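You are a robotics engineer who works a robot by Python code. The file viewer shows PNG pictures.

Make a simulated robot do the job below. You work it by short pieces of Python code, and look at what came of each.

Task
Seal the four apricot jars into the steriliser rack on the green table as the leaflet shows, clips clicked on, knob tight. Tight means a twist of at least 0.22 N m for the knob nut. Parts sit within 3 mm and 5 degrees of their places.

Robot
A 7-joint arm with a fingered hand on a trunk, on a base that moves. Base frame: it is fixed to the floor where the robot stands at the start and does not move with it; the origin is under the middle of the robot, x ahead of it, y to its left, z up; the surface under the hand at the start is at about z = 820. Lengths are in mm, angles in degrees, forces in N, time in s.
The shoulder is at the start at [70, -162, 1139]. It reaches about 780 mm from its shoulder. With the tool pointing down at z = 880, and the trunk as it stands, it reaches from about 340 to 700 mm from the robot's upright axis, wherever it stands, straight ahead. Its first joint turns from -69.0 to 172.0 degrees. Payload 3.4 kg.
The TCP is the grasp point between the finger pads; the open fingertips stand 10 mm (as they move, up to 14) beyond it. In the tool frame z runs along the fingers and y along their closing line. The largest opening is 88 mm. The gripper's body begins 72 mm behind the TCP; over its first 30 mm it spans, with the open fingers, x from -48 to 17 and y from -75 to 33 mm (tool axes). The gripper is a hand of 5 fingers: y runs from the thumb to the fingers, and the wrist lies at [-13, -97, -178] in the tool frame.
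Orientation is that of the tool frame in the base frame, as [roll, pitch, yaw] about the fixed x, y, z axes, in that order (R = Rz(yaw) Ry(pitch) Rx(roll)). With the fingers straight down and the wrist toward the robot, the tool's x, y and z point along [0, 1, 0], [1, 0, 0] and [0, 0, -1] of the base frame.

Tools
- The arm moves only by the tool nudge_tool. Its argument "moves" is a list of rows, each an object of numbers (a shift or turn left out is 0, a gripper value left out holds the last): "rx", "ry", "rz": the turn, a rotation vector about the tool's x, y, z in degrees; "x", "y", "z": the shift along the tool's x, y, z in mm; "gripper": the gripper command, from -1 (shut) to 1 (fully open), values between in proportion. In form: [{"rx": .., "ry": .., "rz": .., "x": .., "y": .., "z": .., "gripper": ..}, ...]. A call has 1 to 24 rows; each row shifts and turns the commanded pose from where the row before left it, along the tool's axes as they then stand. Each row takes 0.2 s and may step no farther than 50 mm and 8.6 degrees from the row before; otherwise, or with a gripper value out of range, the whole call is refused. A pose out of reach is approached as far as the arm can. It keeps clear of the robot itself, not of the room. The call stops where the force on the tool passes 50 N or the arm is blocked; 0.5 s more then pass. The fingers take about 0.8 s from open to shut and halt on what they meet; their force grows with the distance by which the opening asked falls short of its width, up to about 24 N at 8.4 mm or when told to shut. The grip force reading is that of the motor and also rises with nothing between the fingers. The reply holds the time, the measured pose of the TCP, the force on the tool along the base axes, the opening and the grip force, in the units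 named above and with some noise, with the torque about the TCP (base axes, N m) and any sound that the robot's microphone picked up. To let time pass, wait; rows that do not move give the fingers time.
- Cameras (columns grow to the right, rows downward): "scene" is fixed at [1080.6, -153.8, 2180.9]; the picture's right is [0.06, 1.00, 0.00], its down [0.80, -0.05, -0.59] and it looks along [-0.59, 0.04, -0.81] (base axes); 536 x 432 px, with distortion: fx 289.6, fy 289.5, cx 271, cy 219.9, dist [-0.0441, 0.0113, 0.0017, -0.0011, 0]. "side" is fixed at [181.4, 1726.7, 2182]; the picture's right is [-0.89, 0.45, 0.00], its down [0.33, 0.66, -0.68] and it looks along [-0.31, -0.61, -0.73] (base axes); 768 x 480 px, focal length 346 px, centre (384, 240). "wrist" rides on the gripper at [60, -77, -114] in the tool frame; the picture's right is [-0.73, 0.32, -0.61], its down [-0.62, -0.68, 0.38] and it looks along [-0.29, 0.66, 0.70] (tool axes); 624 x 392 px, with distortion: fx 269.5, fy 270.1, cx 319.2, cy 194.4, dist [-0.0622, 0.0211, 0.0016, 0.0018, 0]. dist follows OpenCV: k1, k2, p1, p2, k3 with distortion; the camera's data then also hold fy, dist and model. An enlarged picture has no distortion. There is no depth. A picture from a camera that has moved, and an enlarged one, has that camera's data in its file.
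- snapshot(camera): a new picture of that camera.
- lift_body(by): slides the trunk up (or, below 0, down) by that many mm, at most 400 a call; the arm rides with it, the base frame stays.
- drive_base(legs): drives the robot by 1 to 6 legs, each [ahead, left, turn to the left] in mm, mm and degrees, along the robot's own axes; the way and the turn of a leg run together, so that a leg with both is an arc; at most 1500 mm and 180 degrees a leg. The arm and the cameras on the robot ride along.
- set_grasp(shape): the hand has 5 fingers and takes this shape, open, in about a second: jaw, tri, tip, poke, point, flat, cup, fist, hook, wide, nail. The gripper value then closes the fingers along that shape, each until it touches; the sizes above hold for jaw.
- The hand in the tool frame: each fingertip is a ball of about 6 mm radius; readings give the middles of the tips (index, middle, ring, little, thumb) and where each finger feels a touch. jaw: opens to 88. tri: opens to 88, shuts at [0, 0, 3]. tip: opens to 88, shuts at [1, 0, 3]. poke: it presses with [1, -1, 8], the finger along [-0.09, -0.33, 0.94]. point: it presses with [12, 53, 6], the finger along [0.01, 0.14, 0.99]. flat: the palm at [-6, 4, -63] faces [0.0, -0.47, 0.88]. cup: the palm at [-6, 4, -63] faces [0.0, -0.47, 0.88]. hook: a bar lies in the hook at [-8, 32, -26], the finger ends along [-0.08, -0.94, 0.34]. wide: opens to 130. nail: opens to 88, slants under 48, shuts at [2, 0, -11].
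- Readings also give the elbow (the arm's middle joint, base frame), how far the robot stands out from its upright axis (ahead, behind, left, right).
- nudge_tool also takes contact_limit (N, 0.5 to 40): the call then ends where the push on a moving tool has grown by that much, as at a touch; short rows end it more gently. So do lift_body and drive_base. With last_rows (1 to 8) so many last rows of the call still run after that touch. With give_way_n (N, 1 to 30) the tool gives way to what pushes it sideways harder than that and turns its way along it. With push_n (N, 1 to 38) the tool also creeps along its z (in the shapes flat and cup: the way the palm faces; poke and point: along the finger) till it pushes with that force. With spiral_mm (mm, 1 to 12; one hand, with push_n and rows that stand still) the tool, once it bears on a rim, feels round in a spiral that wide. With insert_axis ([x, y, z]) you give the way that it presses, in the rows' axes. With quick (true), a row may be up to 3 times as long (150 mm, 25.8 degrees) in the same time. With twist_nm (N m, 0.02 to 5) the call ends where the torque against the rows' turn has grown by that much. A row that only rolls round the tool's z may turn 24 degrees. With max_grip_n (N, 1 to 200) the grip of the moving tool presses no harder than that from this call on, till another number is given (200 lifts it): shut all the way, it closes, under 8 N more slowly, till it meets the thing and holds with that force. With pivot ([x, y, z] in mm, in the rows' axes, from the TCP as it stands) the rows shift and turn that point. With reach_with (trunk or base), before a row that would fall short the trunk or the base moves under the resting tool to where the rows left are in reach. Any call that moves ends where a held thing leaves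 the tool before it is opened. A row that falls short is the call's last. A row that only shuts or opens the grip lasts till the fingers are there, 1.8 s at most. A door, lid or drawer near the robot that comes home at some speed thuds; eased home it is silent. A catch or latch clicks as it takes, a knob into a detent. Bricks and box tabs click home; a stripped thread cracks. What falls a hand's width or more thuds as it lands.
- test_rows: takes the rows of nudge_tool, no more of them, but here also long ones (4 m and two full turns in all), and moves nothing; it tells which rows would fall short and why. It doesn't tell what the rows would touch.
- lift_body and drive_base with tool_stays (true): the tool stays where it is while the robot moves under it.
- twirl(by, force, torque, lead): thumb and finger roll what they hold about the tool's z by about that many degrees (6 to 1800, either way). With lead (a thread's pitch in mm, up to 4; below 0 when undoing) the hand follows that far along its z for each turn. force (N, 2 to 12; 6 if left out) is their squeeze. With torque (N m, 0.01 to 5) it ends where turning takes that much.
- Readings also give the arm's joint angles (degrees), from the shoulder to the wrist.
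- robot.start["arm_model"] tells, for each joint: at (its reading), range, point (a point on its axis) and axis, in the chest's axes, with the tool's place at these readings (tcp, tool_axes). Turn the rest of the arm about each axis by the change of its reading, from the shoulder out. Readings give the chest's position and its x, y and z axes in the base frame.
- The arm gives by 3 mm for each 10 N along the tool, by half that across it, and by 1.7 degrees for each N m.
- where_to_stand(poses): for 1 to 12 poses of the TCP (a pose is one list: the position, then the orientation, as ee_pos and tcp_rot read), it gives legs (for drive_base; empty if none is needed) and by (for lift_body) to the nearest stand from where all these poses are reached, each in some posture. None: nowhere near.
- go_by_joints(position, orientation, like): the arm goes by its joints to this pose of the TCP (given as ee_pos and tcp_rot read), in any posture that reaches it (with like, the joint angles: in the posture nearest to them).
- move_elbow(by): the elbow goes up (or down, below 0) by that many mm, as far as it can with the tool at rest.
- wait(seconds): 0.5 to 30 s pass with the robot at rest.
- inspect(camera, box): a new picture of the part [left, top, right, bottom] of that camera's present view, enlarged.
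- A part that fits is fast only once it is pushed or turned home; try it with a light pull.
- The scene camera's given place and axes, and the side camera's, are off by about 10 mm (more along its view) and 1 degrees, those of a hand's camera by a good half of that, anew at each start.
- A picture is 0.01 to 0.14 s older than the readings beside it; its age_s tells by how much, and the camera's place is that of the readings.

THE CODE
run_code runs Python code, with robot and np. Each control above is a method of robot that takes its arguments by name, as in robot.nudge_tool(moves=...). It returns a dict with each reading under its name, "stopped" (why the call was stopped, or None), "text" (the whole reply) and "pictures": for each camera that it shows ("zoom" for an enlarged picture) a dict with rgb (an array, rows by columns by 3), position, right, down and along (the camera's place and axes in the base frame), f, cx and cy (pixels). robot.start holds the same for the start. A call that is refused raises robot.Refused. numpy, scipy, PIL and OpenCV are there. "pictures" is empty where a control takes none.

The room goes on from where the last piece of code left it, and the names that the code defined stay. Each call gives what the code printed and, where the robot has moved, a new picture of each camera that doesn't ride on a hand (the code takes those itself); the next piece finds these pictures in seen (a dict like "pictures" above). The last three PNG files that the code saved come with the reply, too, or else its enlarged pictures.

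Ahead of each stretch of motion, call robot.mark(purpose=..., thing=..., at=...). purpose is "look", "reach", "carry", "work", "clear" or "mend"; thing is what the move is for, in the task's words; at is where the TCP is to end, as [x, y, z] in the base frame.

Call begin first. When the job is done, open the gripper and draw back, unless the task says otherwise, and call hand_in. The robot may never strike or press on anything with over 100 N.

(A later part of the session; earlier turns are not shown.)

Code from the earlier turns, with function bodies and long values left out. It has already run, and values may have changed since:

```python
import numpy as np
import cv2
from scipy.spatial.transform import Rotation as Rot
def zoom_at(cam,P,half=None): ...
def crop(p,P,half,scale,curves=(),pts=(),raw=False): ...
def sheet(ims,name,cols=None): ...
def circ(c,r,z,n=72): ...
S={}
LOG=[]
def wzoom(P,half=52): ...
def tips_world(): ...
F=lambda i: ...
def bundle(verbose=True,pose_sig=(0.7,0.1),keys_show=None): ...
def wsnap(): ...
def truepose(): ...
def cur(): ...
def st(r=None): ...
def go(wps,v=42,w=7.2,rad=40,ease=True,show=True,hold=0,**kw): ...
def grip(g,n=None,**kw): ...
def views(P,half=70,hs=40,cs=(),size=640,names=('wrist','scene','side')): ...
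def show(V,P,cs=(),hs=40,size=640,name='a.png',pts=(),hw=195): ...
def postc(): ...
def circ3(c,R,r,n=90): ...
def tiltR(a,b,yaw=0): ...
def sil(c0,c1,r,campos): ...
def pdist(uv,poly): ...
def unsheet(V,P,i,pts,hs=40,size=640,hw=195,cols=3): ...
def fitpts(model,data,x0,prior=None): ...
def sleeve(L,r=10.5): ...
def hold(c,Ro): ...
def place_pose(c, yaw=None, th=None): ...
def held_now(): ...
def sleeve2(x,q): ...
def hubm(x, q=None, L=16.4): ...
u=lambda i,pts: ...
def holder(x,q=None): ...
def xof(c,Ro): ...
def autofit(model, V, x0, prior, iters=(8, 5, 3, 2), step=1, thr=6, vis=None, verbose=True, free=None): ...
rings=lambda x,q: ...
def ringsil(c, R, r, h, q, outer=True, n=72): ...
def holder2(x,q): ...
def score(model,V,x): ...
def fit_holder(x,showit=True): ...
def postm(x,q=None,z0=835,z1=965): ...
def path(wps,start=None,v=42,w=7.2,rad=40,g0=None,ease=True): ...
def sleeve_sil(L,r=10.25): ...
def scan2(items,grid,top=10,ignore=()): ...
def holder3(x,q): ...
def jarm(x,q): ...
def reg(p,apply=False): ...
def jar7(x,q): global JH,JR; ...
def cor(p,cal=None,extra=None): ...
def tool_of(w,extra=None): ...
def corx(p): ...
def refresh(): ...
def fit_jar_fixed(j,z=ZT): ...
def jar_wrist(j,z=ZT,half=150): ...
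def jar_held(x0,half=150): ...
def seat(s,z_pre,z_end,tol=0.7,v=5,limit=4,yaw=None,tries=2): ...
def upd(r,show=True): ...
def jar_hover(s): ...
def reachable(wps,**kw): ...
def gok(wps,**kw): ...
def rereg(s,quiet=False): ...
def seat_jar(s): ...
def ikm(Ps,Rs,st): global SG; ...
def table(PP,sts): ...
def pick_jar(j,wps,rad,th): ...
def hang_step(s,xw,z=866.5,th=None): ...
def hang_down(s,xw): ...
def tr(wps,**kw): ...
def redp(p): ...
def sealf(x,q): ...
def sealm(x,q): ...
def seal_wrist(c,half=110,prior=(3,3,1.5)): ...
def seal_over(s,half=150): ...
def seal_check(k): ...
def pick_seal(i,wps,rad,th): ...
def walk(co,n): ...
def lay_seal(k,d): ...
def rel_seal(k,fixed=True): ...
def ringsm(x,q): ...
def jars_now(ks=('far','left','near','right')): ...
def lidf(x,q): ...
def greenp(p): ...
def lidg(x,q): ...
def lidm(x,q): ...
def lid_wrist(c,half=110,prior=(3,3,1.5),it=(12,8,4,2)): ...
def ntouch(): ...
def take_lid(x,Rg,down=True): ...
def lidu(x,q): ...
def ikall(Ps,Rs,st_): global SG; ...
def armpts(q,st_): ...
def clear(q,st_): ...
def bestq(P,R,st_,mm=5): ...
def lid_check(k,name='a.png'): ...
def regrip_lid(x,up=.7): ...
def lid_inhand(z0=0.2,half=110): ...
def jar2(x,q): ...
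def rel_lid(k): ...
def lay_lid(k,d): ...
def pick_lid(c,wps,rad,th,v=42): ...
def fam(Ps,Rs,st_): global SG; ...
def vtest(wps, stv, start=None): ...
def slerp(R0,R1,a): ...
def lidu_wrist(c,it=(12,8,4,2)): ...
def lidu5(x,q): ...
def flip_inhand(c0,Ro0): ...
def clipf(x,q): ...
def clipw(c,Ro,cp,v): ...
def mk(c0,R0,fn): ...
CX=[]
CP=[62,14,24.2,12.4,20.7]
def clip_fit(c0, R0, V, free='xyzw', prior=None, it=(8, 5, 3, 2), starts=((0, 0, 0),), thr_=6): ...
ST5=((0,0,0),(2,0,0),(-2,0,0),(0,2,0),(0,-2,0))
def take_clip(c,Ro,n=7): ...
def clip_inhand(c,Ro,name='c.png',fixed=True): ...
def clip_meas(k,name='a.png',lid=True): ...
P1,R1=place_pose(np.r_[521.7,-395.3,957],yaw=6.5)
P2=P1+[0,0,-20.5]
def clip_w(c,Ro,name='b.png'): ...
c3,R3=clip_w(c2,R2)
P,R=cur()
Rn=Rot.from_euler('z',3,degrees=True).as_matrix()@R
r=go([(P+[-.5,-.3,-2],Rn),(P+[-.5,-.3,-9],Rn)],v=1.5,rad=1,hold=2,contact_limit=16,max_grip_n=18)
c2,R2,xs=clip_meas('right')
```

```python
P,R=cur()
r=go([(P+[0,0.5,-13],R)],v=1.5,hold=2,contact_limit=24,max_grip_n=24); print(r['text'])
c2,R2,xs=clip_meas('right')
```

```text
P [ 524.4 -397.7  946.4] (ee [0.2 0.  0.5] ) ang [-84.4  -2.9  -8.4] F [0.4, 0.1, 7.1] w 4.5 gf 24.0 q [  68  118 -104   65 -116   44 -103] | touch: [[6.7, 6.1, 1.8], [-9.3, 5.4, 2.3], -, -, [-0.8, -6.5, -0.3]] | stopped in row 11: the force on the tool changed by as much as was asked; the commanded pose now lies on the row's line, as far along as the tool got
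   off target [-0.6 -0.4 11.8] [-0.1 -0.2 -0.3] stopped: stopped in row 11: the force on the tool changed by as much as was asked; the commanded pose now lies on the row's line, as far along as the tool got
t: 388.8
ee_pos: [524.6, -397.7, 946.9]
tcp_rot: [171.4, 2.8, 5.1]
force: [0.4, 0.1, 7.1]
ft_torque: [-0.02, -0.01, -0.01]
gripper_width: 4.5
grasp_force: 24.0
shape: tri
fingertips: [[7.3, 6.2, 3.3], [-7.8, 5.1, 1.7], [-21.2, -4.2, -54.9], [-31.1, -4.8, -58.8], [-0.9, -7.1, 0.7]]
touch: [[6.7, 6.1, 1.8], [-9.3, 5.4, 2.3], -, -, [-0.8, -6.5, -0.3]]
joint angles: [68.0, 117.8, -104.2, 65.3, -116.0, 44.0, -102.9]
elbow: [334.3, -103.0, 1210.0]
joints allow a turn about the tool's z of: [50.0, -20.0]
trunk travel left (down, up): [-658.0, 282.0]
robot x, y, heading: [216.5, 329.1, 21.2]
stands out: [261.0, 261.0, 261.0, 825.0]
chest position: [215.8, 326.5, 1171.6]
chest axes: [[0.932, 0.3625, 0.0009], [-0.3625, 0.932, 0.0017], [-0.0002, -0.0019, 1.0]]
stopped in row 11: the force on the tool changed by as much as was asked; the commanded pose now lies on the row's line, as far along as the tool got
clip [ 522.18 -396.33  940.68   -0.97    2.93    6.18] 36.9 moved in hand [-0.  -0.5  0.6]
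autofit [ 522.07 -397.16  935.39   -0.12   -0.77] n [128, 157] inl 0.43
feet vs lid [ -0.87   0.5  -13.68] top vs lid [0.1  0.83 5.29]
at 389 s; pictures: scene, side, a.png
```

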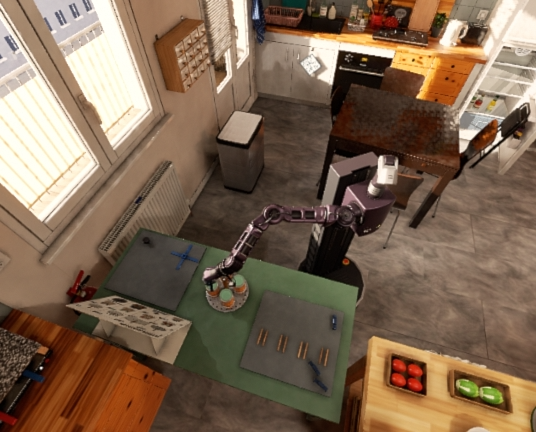

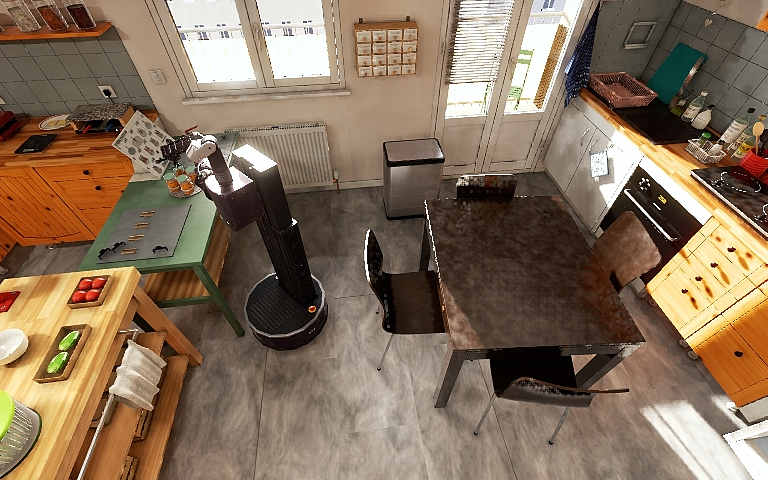

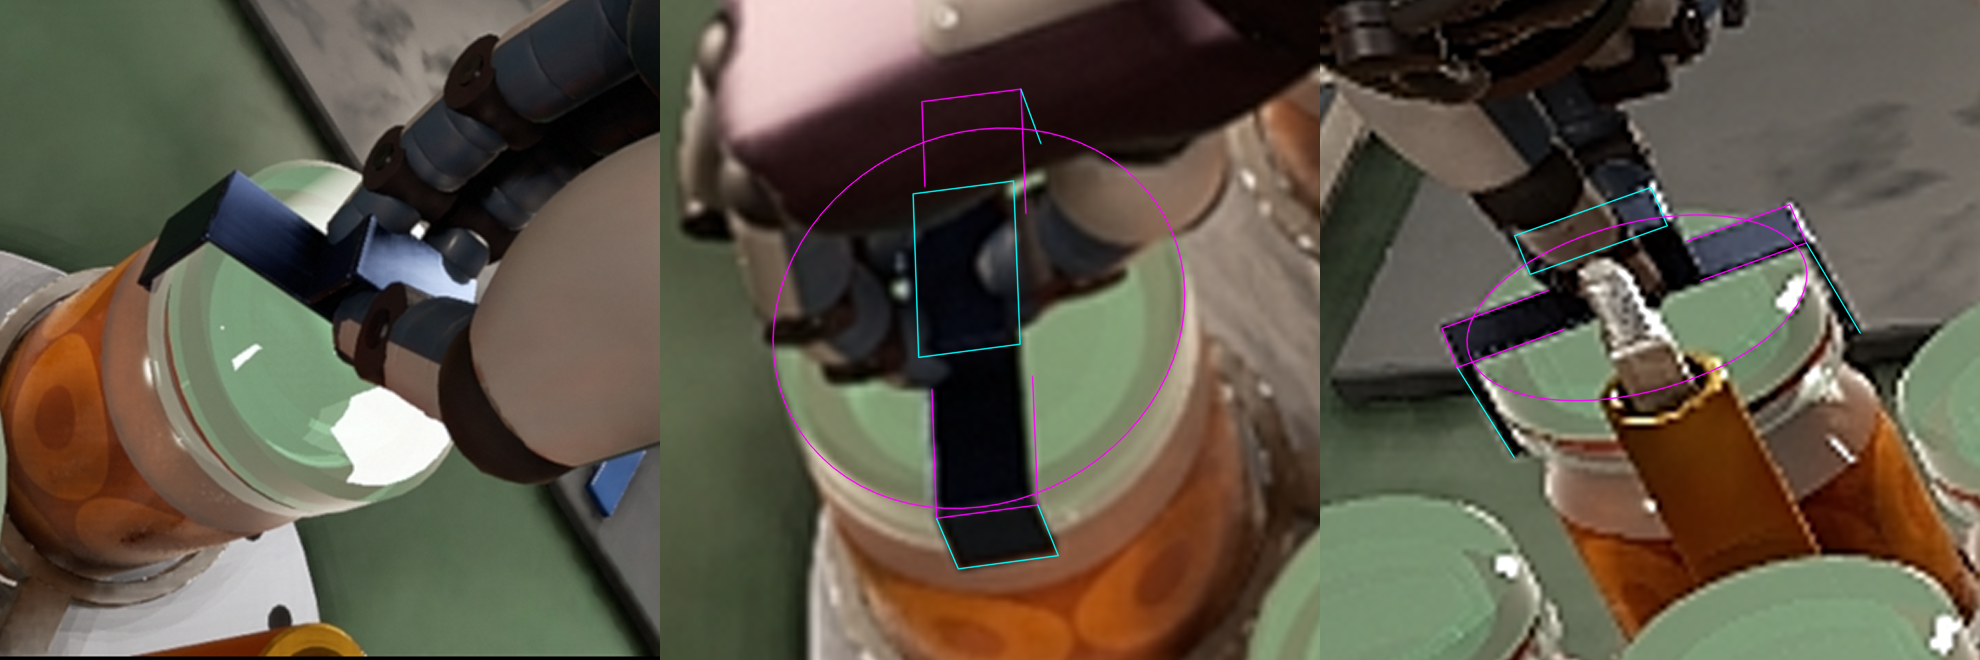

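```python
import re
print([ (i,l) for i,t in enumerate(LOG) for l in t.split('\n') if re.search('sound|click|heard|thud|microph',l)])
ims=[]
for i in (1,2,3):
    z=zoom_at('side',CX[i][:3]); ims.append(crop(z,CX[i][:3]-[0,0,5],45,7))
for i in (1,2,3):
    z=zoom_at('scene',CX[i][:3]); ims.append(crop(z,CX[i][:3]-[0,0,5],45,7))
ims=[np.clip(255*(im/255.)**.55,0,255).astype(np.uint8) for im in ims]
sheet(ims,'a.png',3)
w=wzoom(c2+[18,0,-8],70); z=zoom_at('side',c2); z2=zoom_at('scene',c2)
gm=lambda im:np.clip(255*(im/255.)**.6,0,255).astype(np.uint8)
sheet([gm(cv2.resize(w['rgb'],None,fx=2,fy=2,interpolation=cv2.INTER_CUBIC)),gm(crop(z,c2-[0,0,5],50,8))],'b.png',2)
```

```text
[]
at 389 s; pictures: a.png
```

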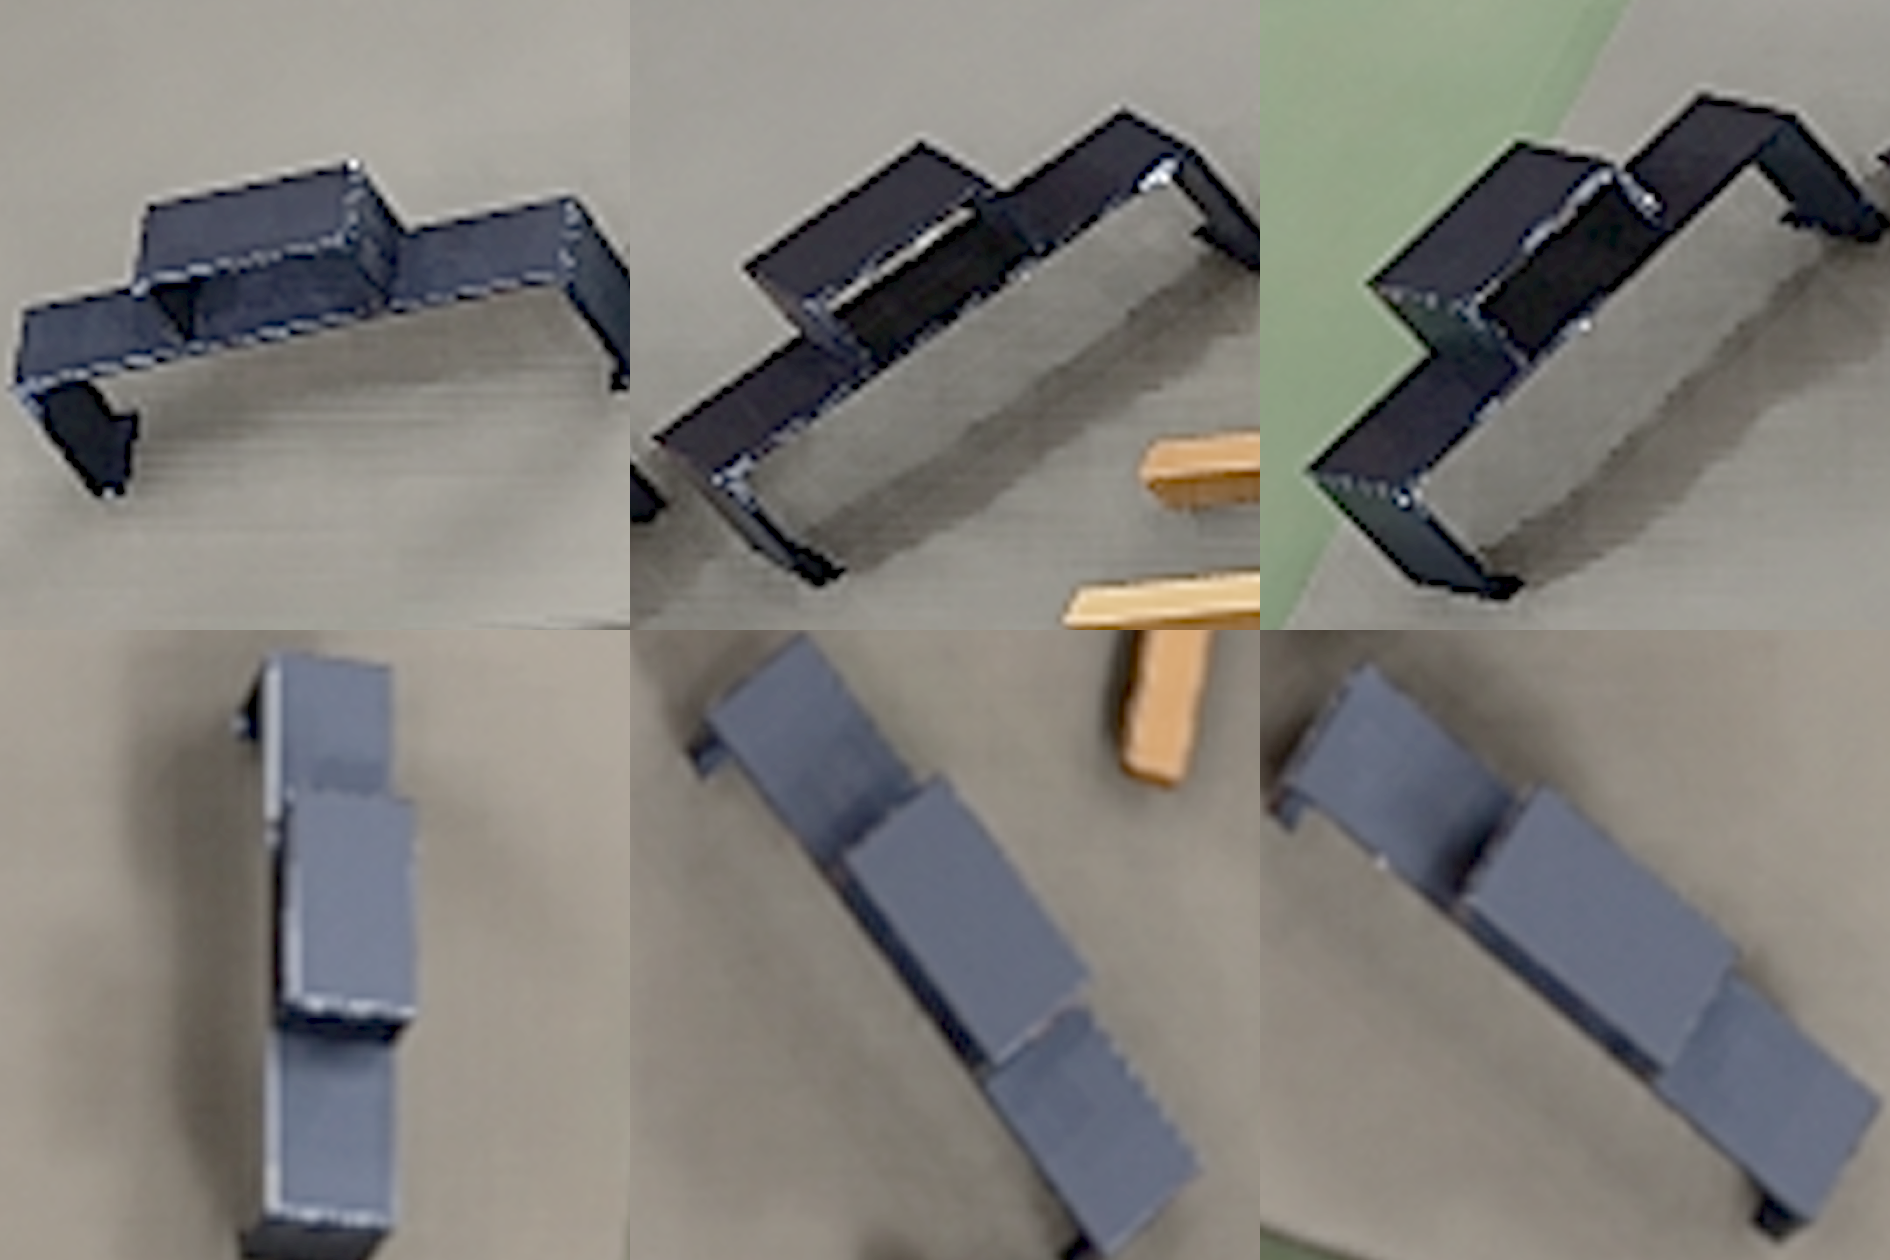

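View /workdir/runs/start0/b.png

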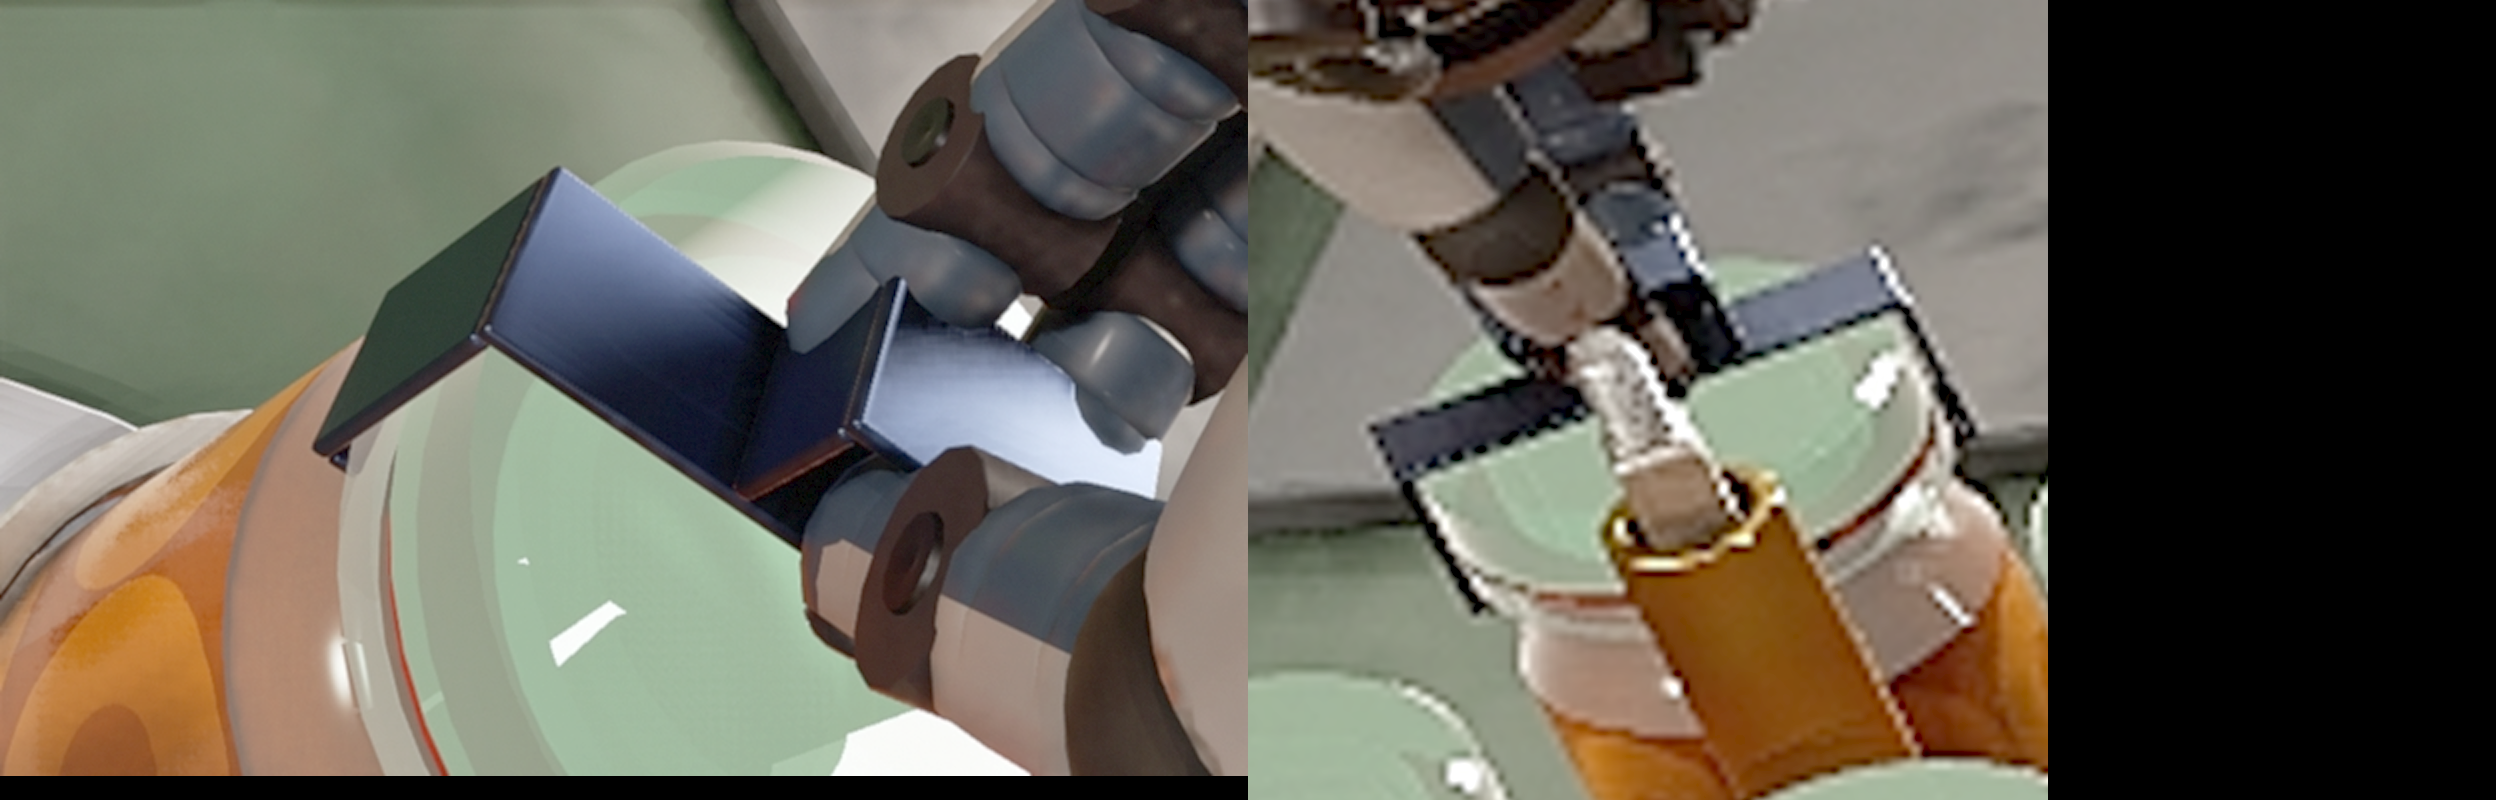

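```python
for i,t in enumerate(LOG):
    if 'force on the tool changed' in t:
        d={l.split(':')[0]:l.split(':',1)[1].strip() for l in t.split('\n') if ':' in l}
        ee=eval(d['ee_pos']); R_=Rot.from_euler('xyz',eval(d['tcp_rot']),degrees=True).as_matrix(); tp=np.array(eval(d['fingertips']))@R_.T+ee
        print(i,d['t'],d['shape'],ee,d['force'],'w',d['gripper_width'],'tips z',tp[[0,1,4],2].round(1),d.get('touch'))
c3,R3=clip_w(c2,R2)
print(((tips_world()[[0,1,4]]-c3)@R3).round(1))
```

```text
9 26.2 tri [516.5, -332.1, 852.5] [0.2, 0.5, 0.4] w 13.0 tips z [853.7 846.5 850.1] [[4.5, 5.2, 2.4], [-7.7, 7.7, 2.8], -, -, [0.1, -10.2, 2.1]]
20 46.4 tip [515.9, -335.1, 983.1] [1.3, -0.4, 0.0] w 21.7 tips z [ 981.5 1026.2  981.6] [[2.0, 13.8, 3.1], -, -, -, [0.2, -10.0, 1.9]]
28 59.5 tip [516.3, -336.4, 874.6] [0.4, 0.7, 0.3] w 20.4 tips z [871.9 915.  872.8] [[0.3, 12.8, 2.8], -, -, -, [-0.4, -10.5, 1.9]]
36 80.4 tri [518.9, -332.1, 948.1] [1.0, -0.2, 1.0] w 13.4 tips z [943.5 946.  946.5] [[4.2, 5.1, 3.3], [-5.6, 9.0, 1.4], -, -, [-0.6, -10.4, 1.4]]
47 106.8 tri [525.0, -395.7, 908.5] [0.1, -0.2, -1.6] w 50.4 tips z [905.3 904.8 906.2] [[5.6, 25.9, 4.9], [-7.1, 27.2, 3.0], -, -, [-0.3, -30.6, 2.4]]
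57 125.4 tri [581.4, -324.0, 914.0] [0.8, -0.3, -1.8] w 43.1 tips z [911.2 912.6 910.5] [[6.7, 25.7, 0.5], [-6.8, 25.6, 2.5], -, -, [1.2, -27.9, -1.1]]
66 146.0 tri [505.7, -273.9, 917.2] [-0.2, -0.6, -2.4] w 53.0 tips z [913.9 914.4 913.5] [[7.0, 31.1, -3.8], [-5.8, 28.6, 4.5], -, -, [-1.0, -25.1, -2.4]]
74 166.9 tri [453.4, -338.7, 916.2] [0.0, -0.7, -3.2] w 48.7 tips z [913.3 913.4 913.8] [[6.8, 31.5, -1.6], [-6.7, 27.9, 4.9], -, -, [0.7, -24.4, -0.5]]
81 183.9 tri [459.5, -341.5, 930.7] [-0.4, -0.5, 1.0] w 49.1 tips z [927.8 927.6 929. ] [[7.9, 25.8, 3.9], [-5.4, 27.3, 3.9], -, -, [1.2, -27.3, 2.8]]
88 199.7 tri [579.2, -327.2, 931.2] [0.1, -0.3, 0.3] w 49.8 tips z [928.5 927.8 928.3] [[7.0, 27.4, 3.1], [-5.3, 27.4, 2.9], -, -, [0.4, -27.2, 2.3]]
97 217.1 tri [524.2, -395.8, 931.4] [0.4, 0.3, 0.9] w 49.4 tips z [927.9 928.8 928.7] [[7.4, 26.8, 4.1], [-6.5, 25.8, 3.1], -, -, [2.2, -28.4, 3.0]]
121 273.2 tri [689.8, -46.0, 838.4] [0.7, 1.3, 0.2] w 68.5 tips z [836.3 835.1 835.6] None
125 281.7 tri [510.7, -271.4, 936.5] [-1.0, 0.1, -0.1] w 52.7 tips z [932.5 932.6 932.9] [[7.2, 26.8, 4.3], [-5.6, 28.5, 4.2], -, -, [-0.2, -29.5, 2.9]]
128 289.7 tri [721.5, 43.2, 837.7] [0.3, 0.7, 0.9] w 69.7 tips z [833.9 833.9 833.6] [-, [-9.8, 40.2, 9.6], -, -, -]
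133 300.9 tri [527.1, -397.2, 934.8] [-0.4, 0.1, -1.1] w 51.4 tips z [931.9 930.9 931.8] [[6.2, 24.0, 2.5], [-6.8, 24.1, 2.5], -, -, [-0.2, -33.4, 2.7]]
136 308.6 tri [846.0, -117.3, 844.0] [0.2, 0.0, 0.1] w 66.6 tips z [841.3 840.4 841.4] None
138 311.8 tri [845.8, -115.8, 837.6] [0.1, -0.6, 0.2] w 66.5 tips z [835.1 834.1 834.9] [-, [-11.2, 41.5, 9.8], -, -, -]
142 319.7 tri [579.4, -328.1, 936.2] [0.2, -0.5, 1.2] w 53.0 tips z [932.8 933.2 934. ] [[7.2, 28.5, 3.3], [-6.7, 28.9, 3.6], -, -, [0.7, -29.3, 3.6]]
149 336.4 tip [568.8, -93.1, 836.8] [-1.7, 0.5, 3.6] w 67.7 tips z [833.7 872.8 834.8] [[2.1, 38.1, 8.4], -, -, -, [3.2, -43.5, 9.1]]
153 346.5 tip [689.2, -65.7, 858.8] [-0.8, 0.2, 0.6] w 56.6 tips z [856.6 874.4 857.6] [[0.4, 29.5, 4.9], -, -, -, [1.1, -26.8, 3.4]]
159 357.6 tri [678.4, -80.6, 838.4] [-1.0, 1.0, 2.3] w 67.1 tips z [834.6 836.2 834.8] [-, [-5.8, 29.6, 3.0], -, -, [3.1, -38.7, 10.3]]
164 367.1 tri [457.1, -342.4, 936.4] [0.1, -0.1, 1.0] w 52.3 tips z [932.3 933.3 933.1] [[5.6, 27.1, 4.5], [-6.2, 28.1, 3.0], -, -, [0.0, -29.2, 2.9]]
171 383.8 tri [525.5, -395.6, 947.7] [0.1, 0.1, 0.0] w 5.5 tips z [945.6 945.9 944.1] [[8.5, 5.3, 1.2], [-8.6, 6.1, 4.2], -, -, [0.2, -8.1, 0.0]]
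172 386.0 tri [525.8, -398.1, 948.3] [-0.6, -0.9, 4.3] w 5.6 tips z [945.8 947.2 946.3] [[6.1, 7.0, -0.5], [-13.5, 4.9, 4.5], -, -, [-1.5, -8.0, 2.0]]
173 388.8 tri [524.6, -397.7, 946.9] [0.4, 0.1, 7.1] w 4.5 tips z [944.2 946.4 945.2] [[6.7, 6.1, 1.8], [-9.3, 5.4, 2.3], -, -, [-0.8, -6.5, -0.3]]
wrist [ 523.14 -396.21  941.15    0.58    0.27    9.69] 15.1
[[ 7.6 -8.8  2.7]
 [-7.3 -6.3  4.8]
 [ 0.5  5.3  3.5]]
at 389 s; pictures: b.png
```

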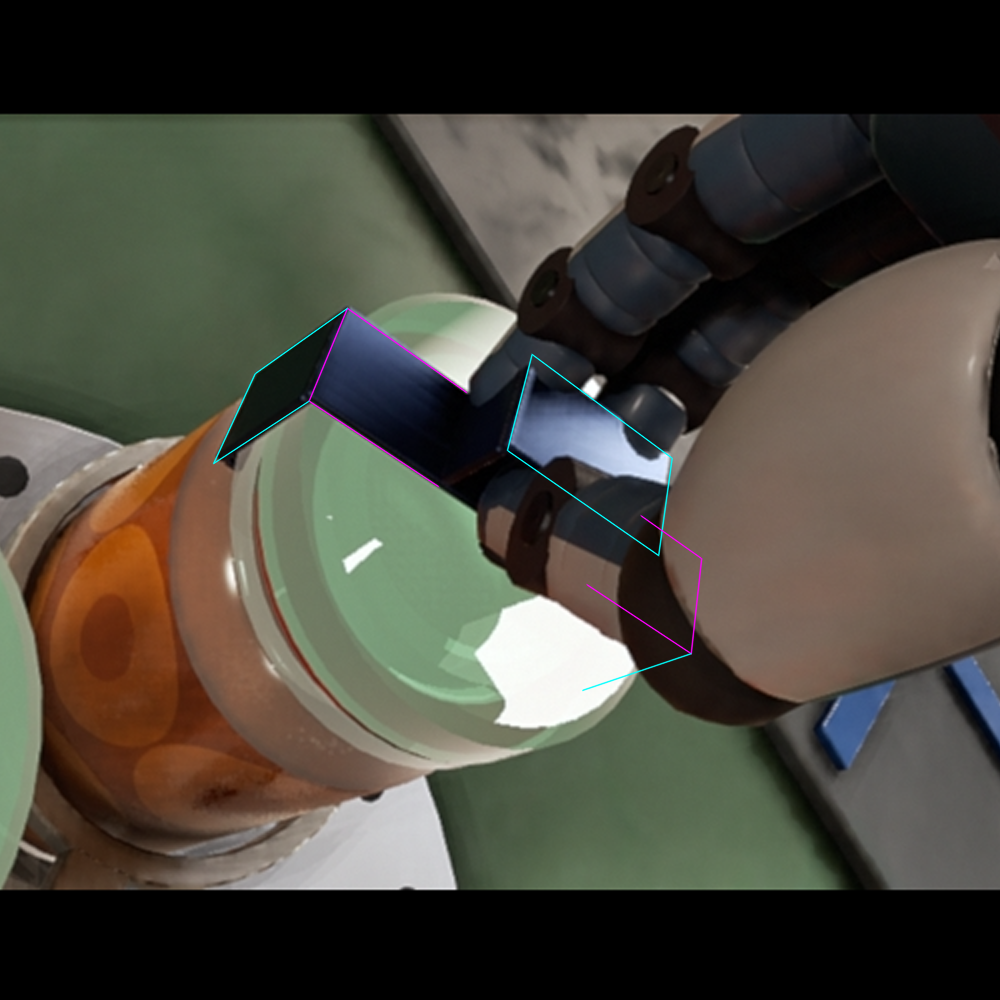

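```python
print([k for k in r.keys()])
w=wzoom(c3,130); 
xw=autofit(lidm,[w],[523,-396.5,935.8,0,0],[3,3,3,.3,.3],iters=(12,8,4,2),thr=3)
hk=c3+R3@[30,7,-19]; w2=wzoom(hk,52)
cs=[circ([*xw[:2],xw[2]],29),circ([*xw[:2],xw[2]-9.05],29),circ([*xw[:2],xw[2]-12.3],29),circ([*xw[:2],xw[2]-15.9],29)] if False else [circ3(np.r_[xw[:2],xw[2]-d],np.eye(3),29,144) for d in (0,9.05,12.3,15.9)]
a=crop(w2,hk,130,3.6); b=crop(w2,hk,130,3.6,cs+list(clipw(c3,R3,CP,R3.T@(cor(w2)['position']-c3)).values()))
sheet([gm(a),gm(b)],'a.png',2)
```

```text
['stopped', 'text', 't', 'ee_pos', 'tcp_rot', 'force', 'ft_torque', 'gripper_width', 'grasp_force', 'shape', 'fingertips', 'touch', 'joint angles', 'elbow', "joints allow a turn about the tool's z of", 'trunk travel left (down, up)', 'robot x, y, heading', 'stands out', 'chest position', 'chest axes', 'stopped in row 11', 'pictures']
autofit [ 523.2  -395.82  936.1    -0.02    0.26] n [121] inl 0.77
at 389 s; pictures: a.png
```

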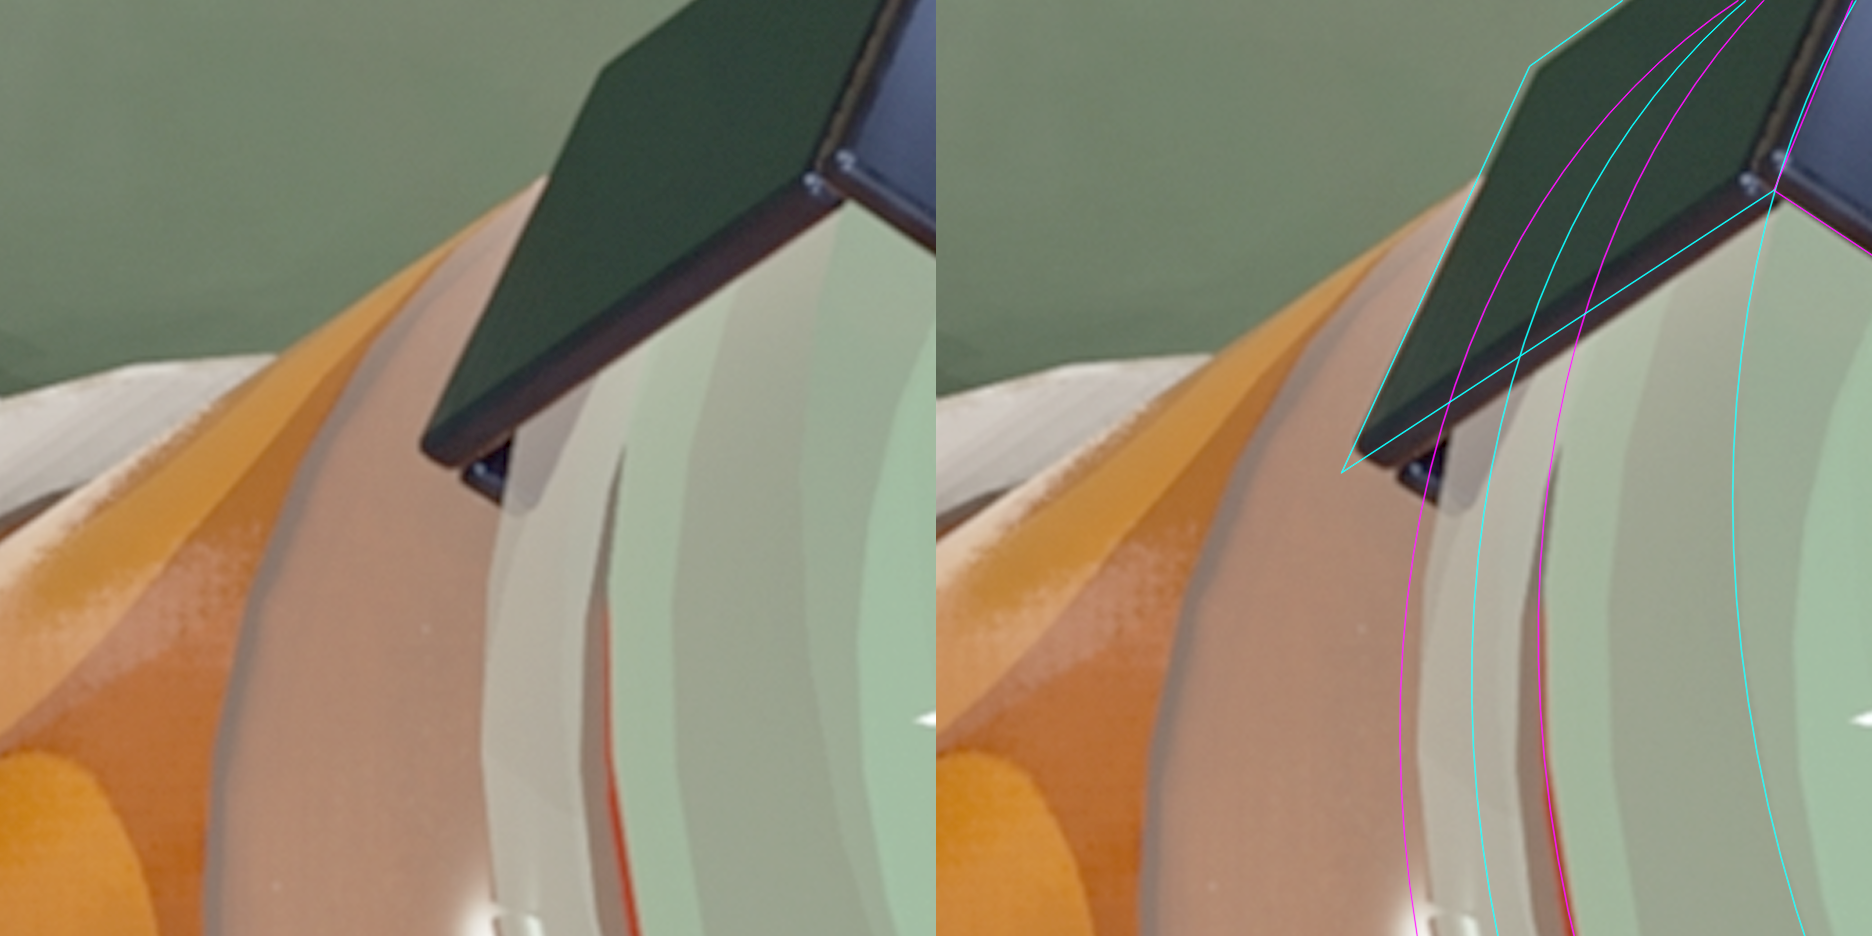

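```python
P,R=cur()
r=go([(P+[0,0,2.0],R)],v=1.5,hold=2); print([l for l in r['text'].split('\n') if l.startswith(('mean','force'))])
P,R=cur()
r=go([(P+[0,0,3.5],R)],v=0.8,hold=2,contact_limit=2.2); print([l for l in r['text'].split('\n') if l.startswith(('mean','force','stopped'))])
def hook_pic(c,Ro,name='b.png'):
    hk=c+Ro@[30,7,-14]; w2=wzoom(hk,60); im=gm(crop(w2,hk,150,3.0)); 
    if name: sheet([im],name,1)
    return im
c3,R3=clip_w(*held_now(),name=None); hook_pic(c3,R3)
```

```text
P [ 524.7 -397.6  946.9] (ee [ 0.1 -0.4  0.1] ) ang [-84.4  -3.3  -8.3] F [-0.3, 0.8, 4.5] w 4.5 gf 24.2 q [  68  118 -104   65 -116   44 -103] | mean force: [0.33, 0.15, 4.38] | touch: [[7.9, 5.8, 2.0], [-8.4, 6.1, 1.1], -, -, [-1.1, -7.4, -1.0]]
   off target [ 0.3  0.1 -1.6] [0.  0.4 0. ] stopped: None
['force: [-0.3, 0.8, 4.5]', 'mean force: [0.33, 0.15, 4.38]']
P [ 525.1 -397.1  948.5] (ee [1.3 0.1 0.7] ) ang [-84.3  -3.4  -8.3] F [0.1, 0.3, -0.4] w 4.5 gf 24.2 q [  67  118 -103   66 -116   45 -103] | mean force: [-0.62, 0.06, -0.36] | touch: [[8.2, 6.0, 0.5], [-9.5, 5.9, 2.3], -, -, [-1.1, -6.3, -0.2]]
   off target [ 0.5  0.5 -1.9] [-0.   0.1  0.1] stopped: None
['force: [0.1, 0.3, -0.4]', 'mean force: [-0.62, 0.06, -0.36]']
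wrist [ 523.73 -395.82  942.99    0.34    0.83    9.98] 14.7
at 392 s; pictures: scene, side, b.png
```

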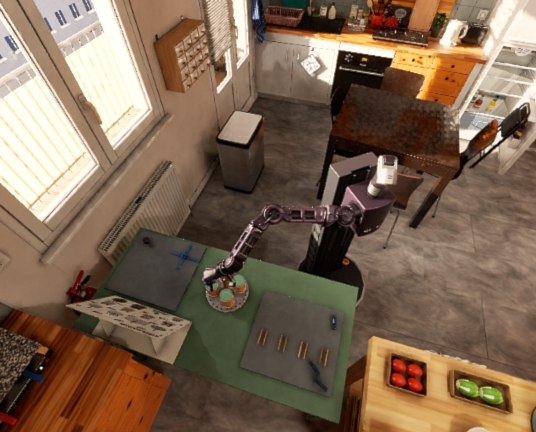

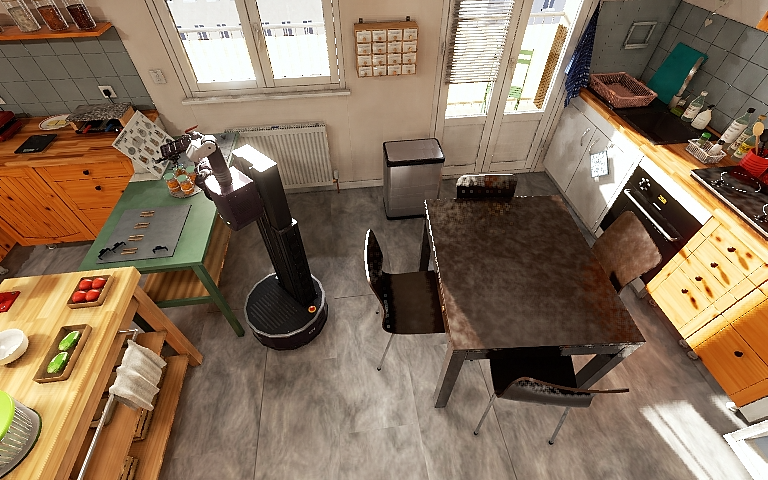

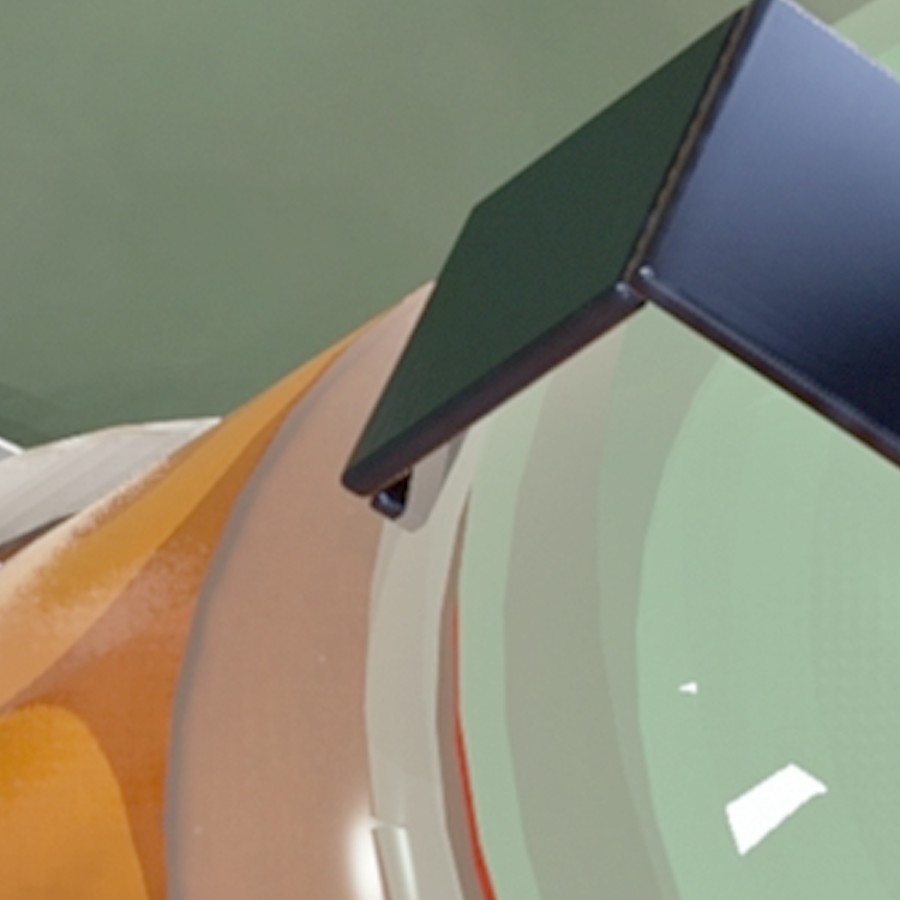

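```python
P,R=cur()
r=go([(P+[0,0,3.5],R)],v=0.8,hold=2,contact_limit=2.0); print([l for l in r['text'].split('\n') if l.startswith(('mean','force','stopped'))])
c3,R3=clip_w(*held_now(),name=None); hook_pic(c3,R3)
```

```text
P [ 526.9 -398.5  951.8] (ee [0.2 0.2 0.2] ) ang [-84.3  -3.3  -8.3] F [0.5, 0.5, -0.8] w 4.4 gf 24.5 q [  67  118 -102   66 -116   45 -104] | mean force: [0.2, 0.71, -0.55] | touch: [[5.7, 6.7, 1.4], [-9.6, 6.1, 2.1], -, -, [-1.5, -7.1, -0.9]]
   off target [ 1.8 -1.4 -0.2] [ 0. -0. -0.] stopped: None
['force: [0.5, 0.5, -0.8]', 'mean force: [0.2, 0.71, -0.55]']
wrist [ 524.87 -397.5   946.13    0.17    1.47    7.53] 15.1
at 393 s; pictures: scene, side, b.png
```

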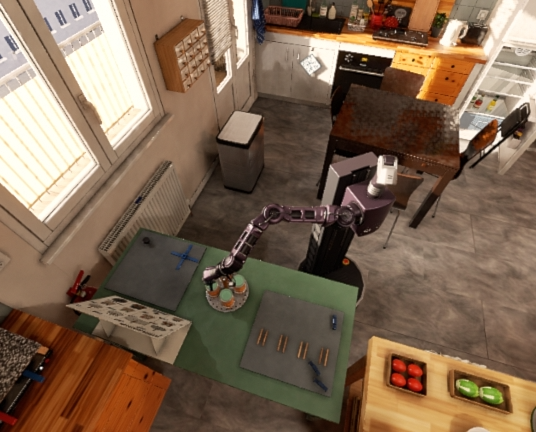

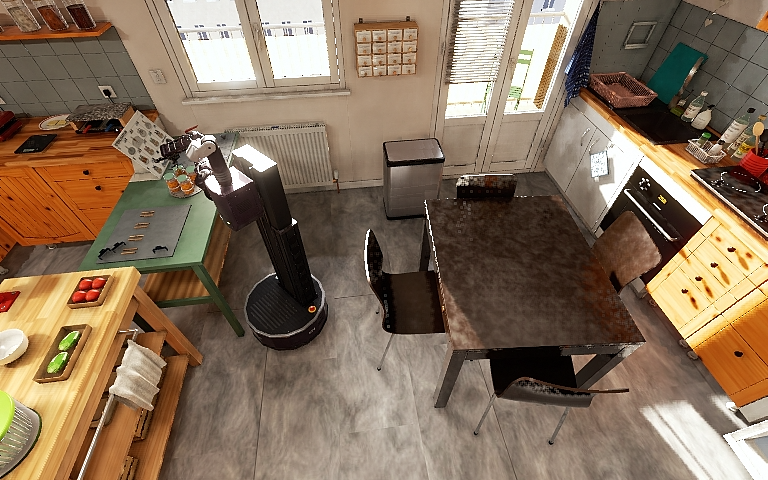

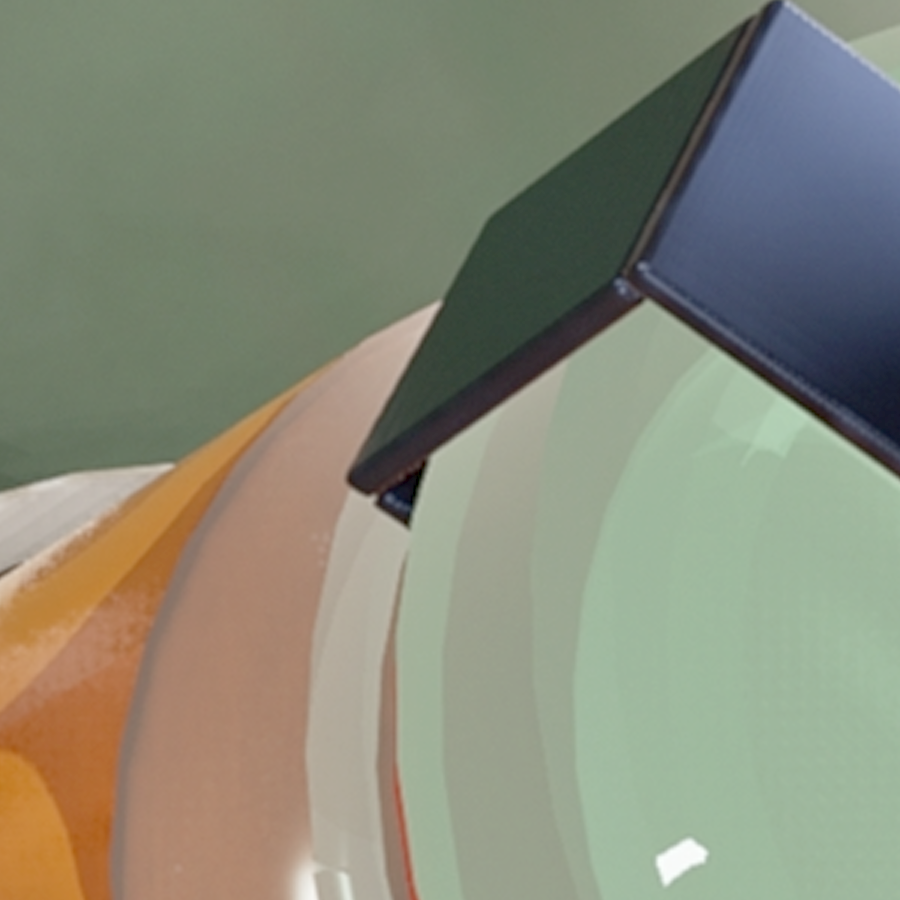

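```python
robot.mark(purpose='work',thing='clip',at=[525,-397,966])
P,R=cur()
r=go([(P+[-1.2,1.2,3],R),(P+[-1.2,1.2,14],R)],v=3,rad=1,hold=2,contact_limit=2.0,max_grip_n=14); print([l for l in r['text'].split('\n') if l.startswith(('mean','force','stopped'))])
c2,R2,xs=clip_meas('right'); c3,R3=clip_w(c2,R2,name=None)
w=wzoom(np.r_[xs[:2],930],130); xw=autofit(lidm,[w],[523,-396.5,935.8,0,0],[3,3,3,.3,.3],iters=(12,8,4,2),thr=3)
print(jars_now(('right',)))
```

```text
P [ 524.8 -397.   966.1] (ee [ 1.1 -1.4  0.1] ) ang [-84.4  -3.3  -8.2] F [-0.7, -0.5, 0.1] w 5.2 gf 13.8 q [  66  119  -99   67 -115   46 -105] | mean force: [0.7, 0.11, -0.21] | touch: [[7.5, 7.5, 1.1], [-8.0, 6.4, 3.5], -, -, [-1.5, -6.9, -0.5]]
   off target [-0.9  0.2  0.2] [ 0.1  0.  -0. ] stopped: None
['force: [-0.7, -0.5, 0.1]', 'mean force: [0.7, 0.11, -0.21]']
clip [ 521.82 -397.3   959.24   -3.09    0.21    9.33] 35.4 moved in hand [-0.7 -2.1 -0.5]
autofit [ 522.25 -397.22  935.68   -0.72   -0.39] n [160, 156] inl 0.55
feet vs lid [-0.5  -1.11  4.58] top vs lid [-0.43 -0.08 23.56]
wrist [ 523.78 -395.88  960.43    0.81    0.43   10.39] 15.8
autofit [ 526.46 -393.31  940.54    4.77   -2.35] n [115] inl 0.62
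right [(np.float32(29.7), [0.8, -2.3]), (np.float32(29.2), [0.5, -0.1]), (np.float32(29.2), [0.6, -0.3]), (np.float32(29.0), [0.6, -1.1]), (np.float32(28.6), [-0.7, -0.6])]
{'right': array([ 522.44709813, -398.2777529 ])}
at 395 s; pictures: scene, side, a.png
```

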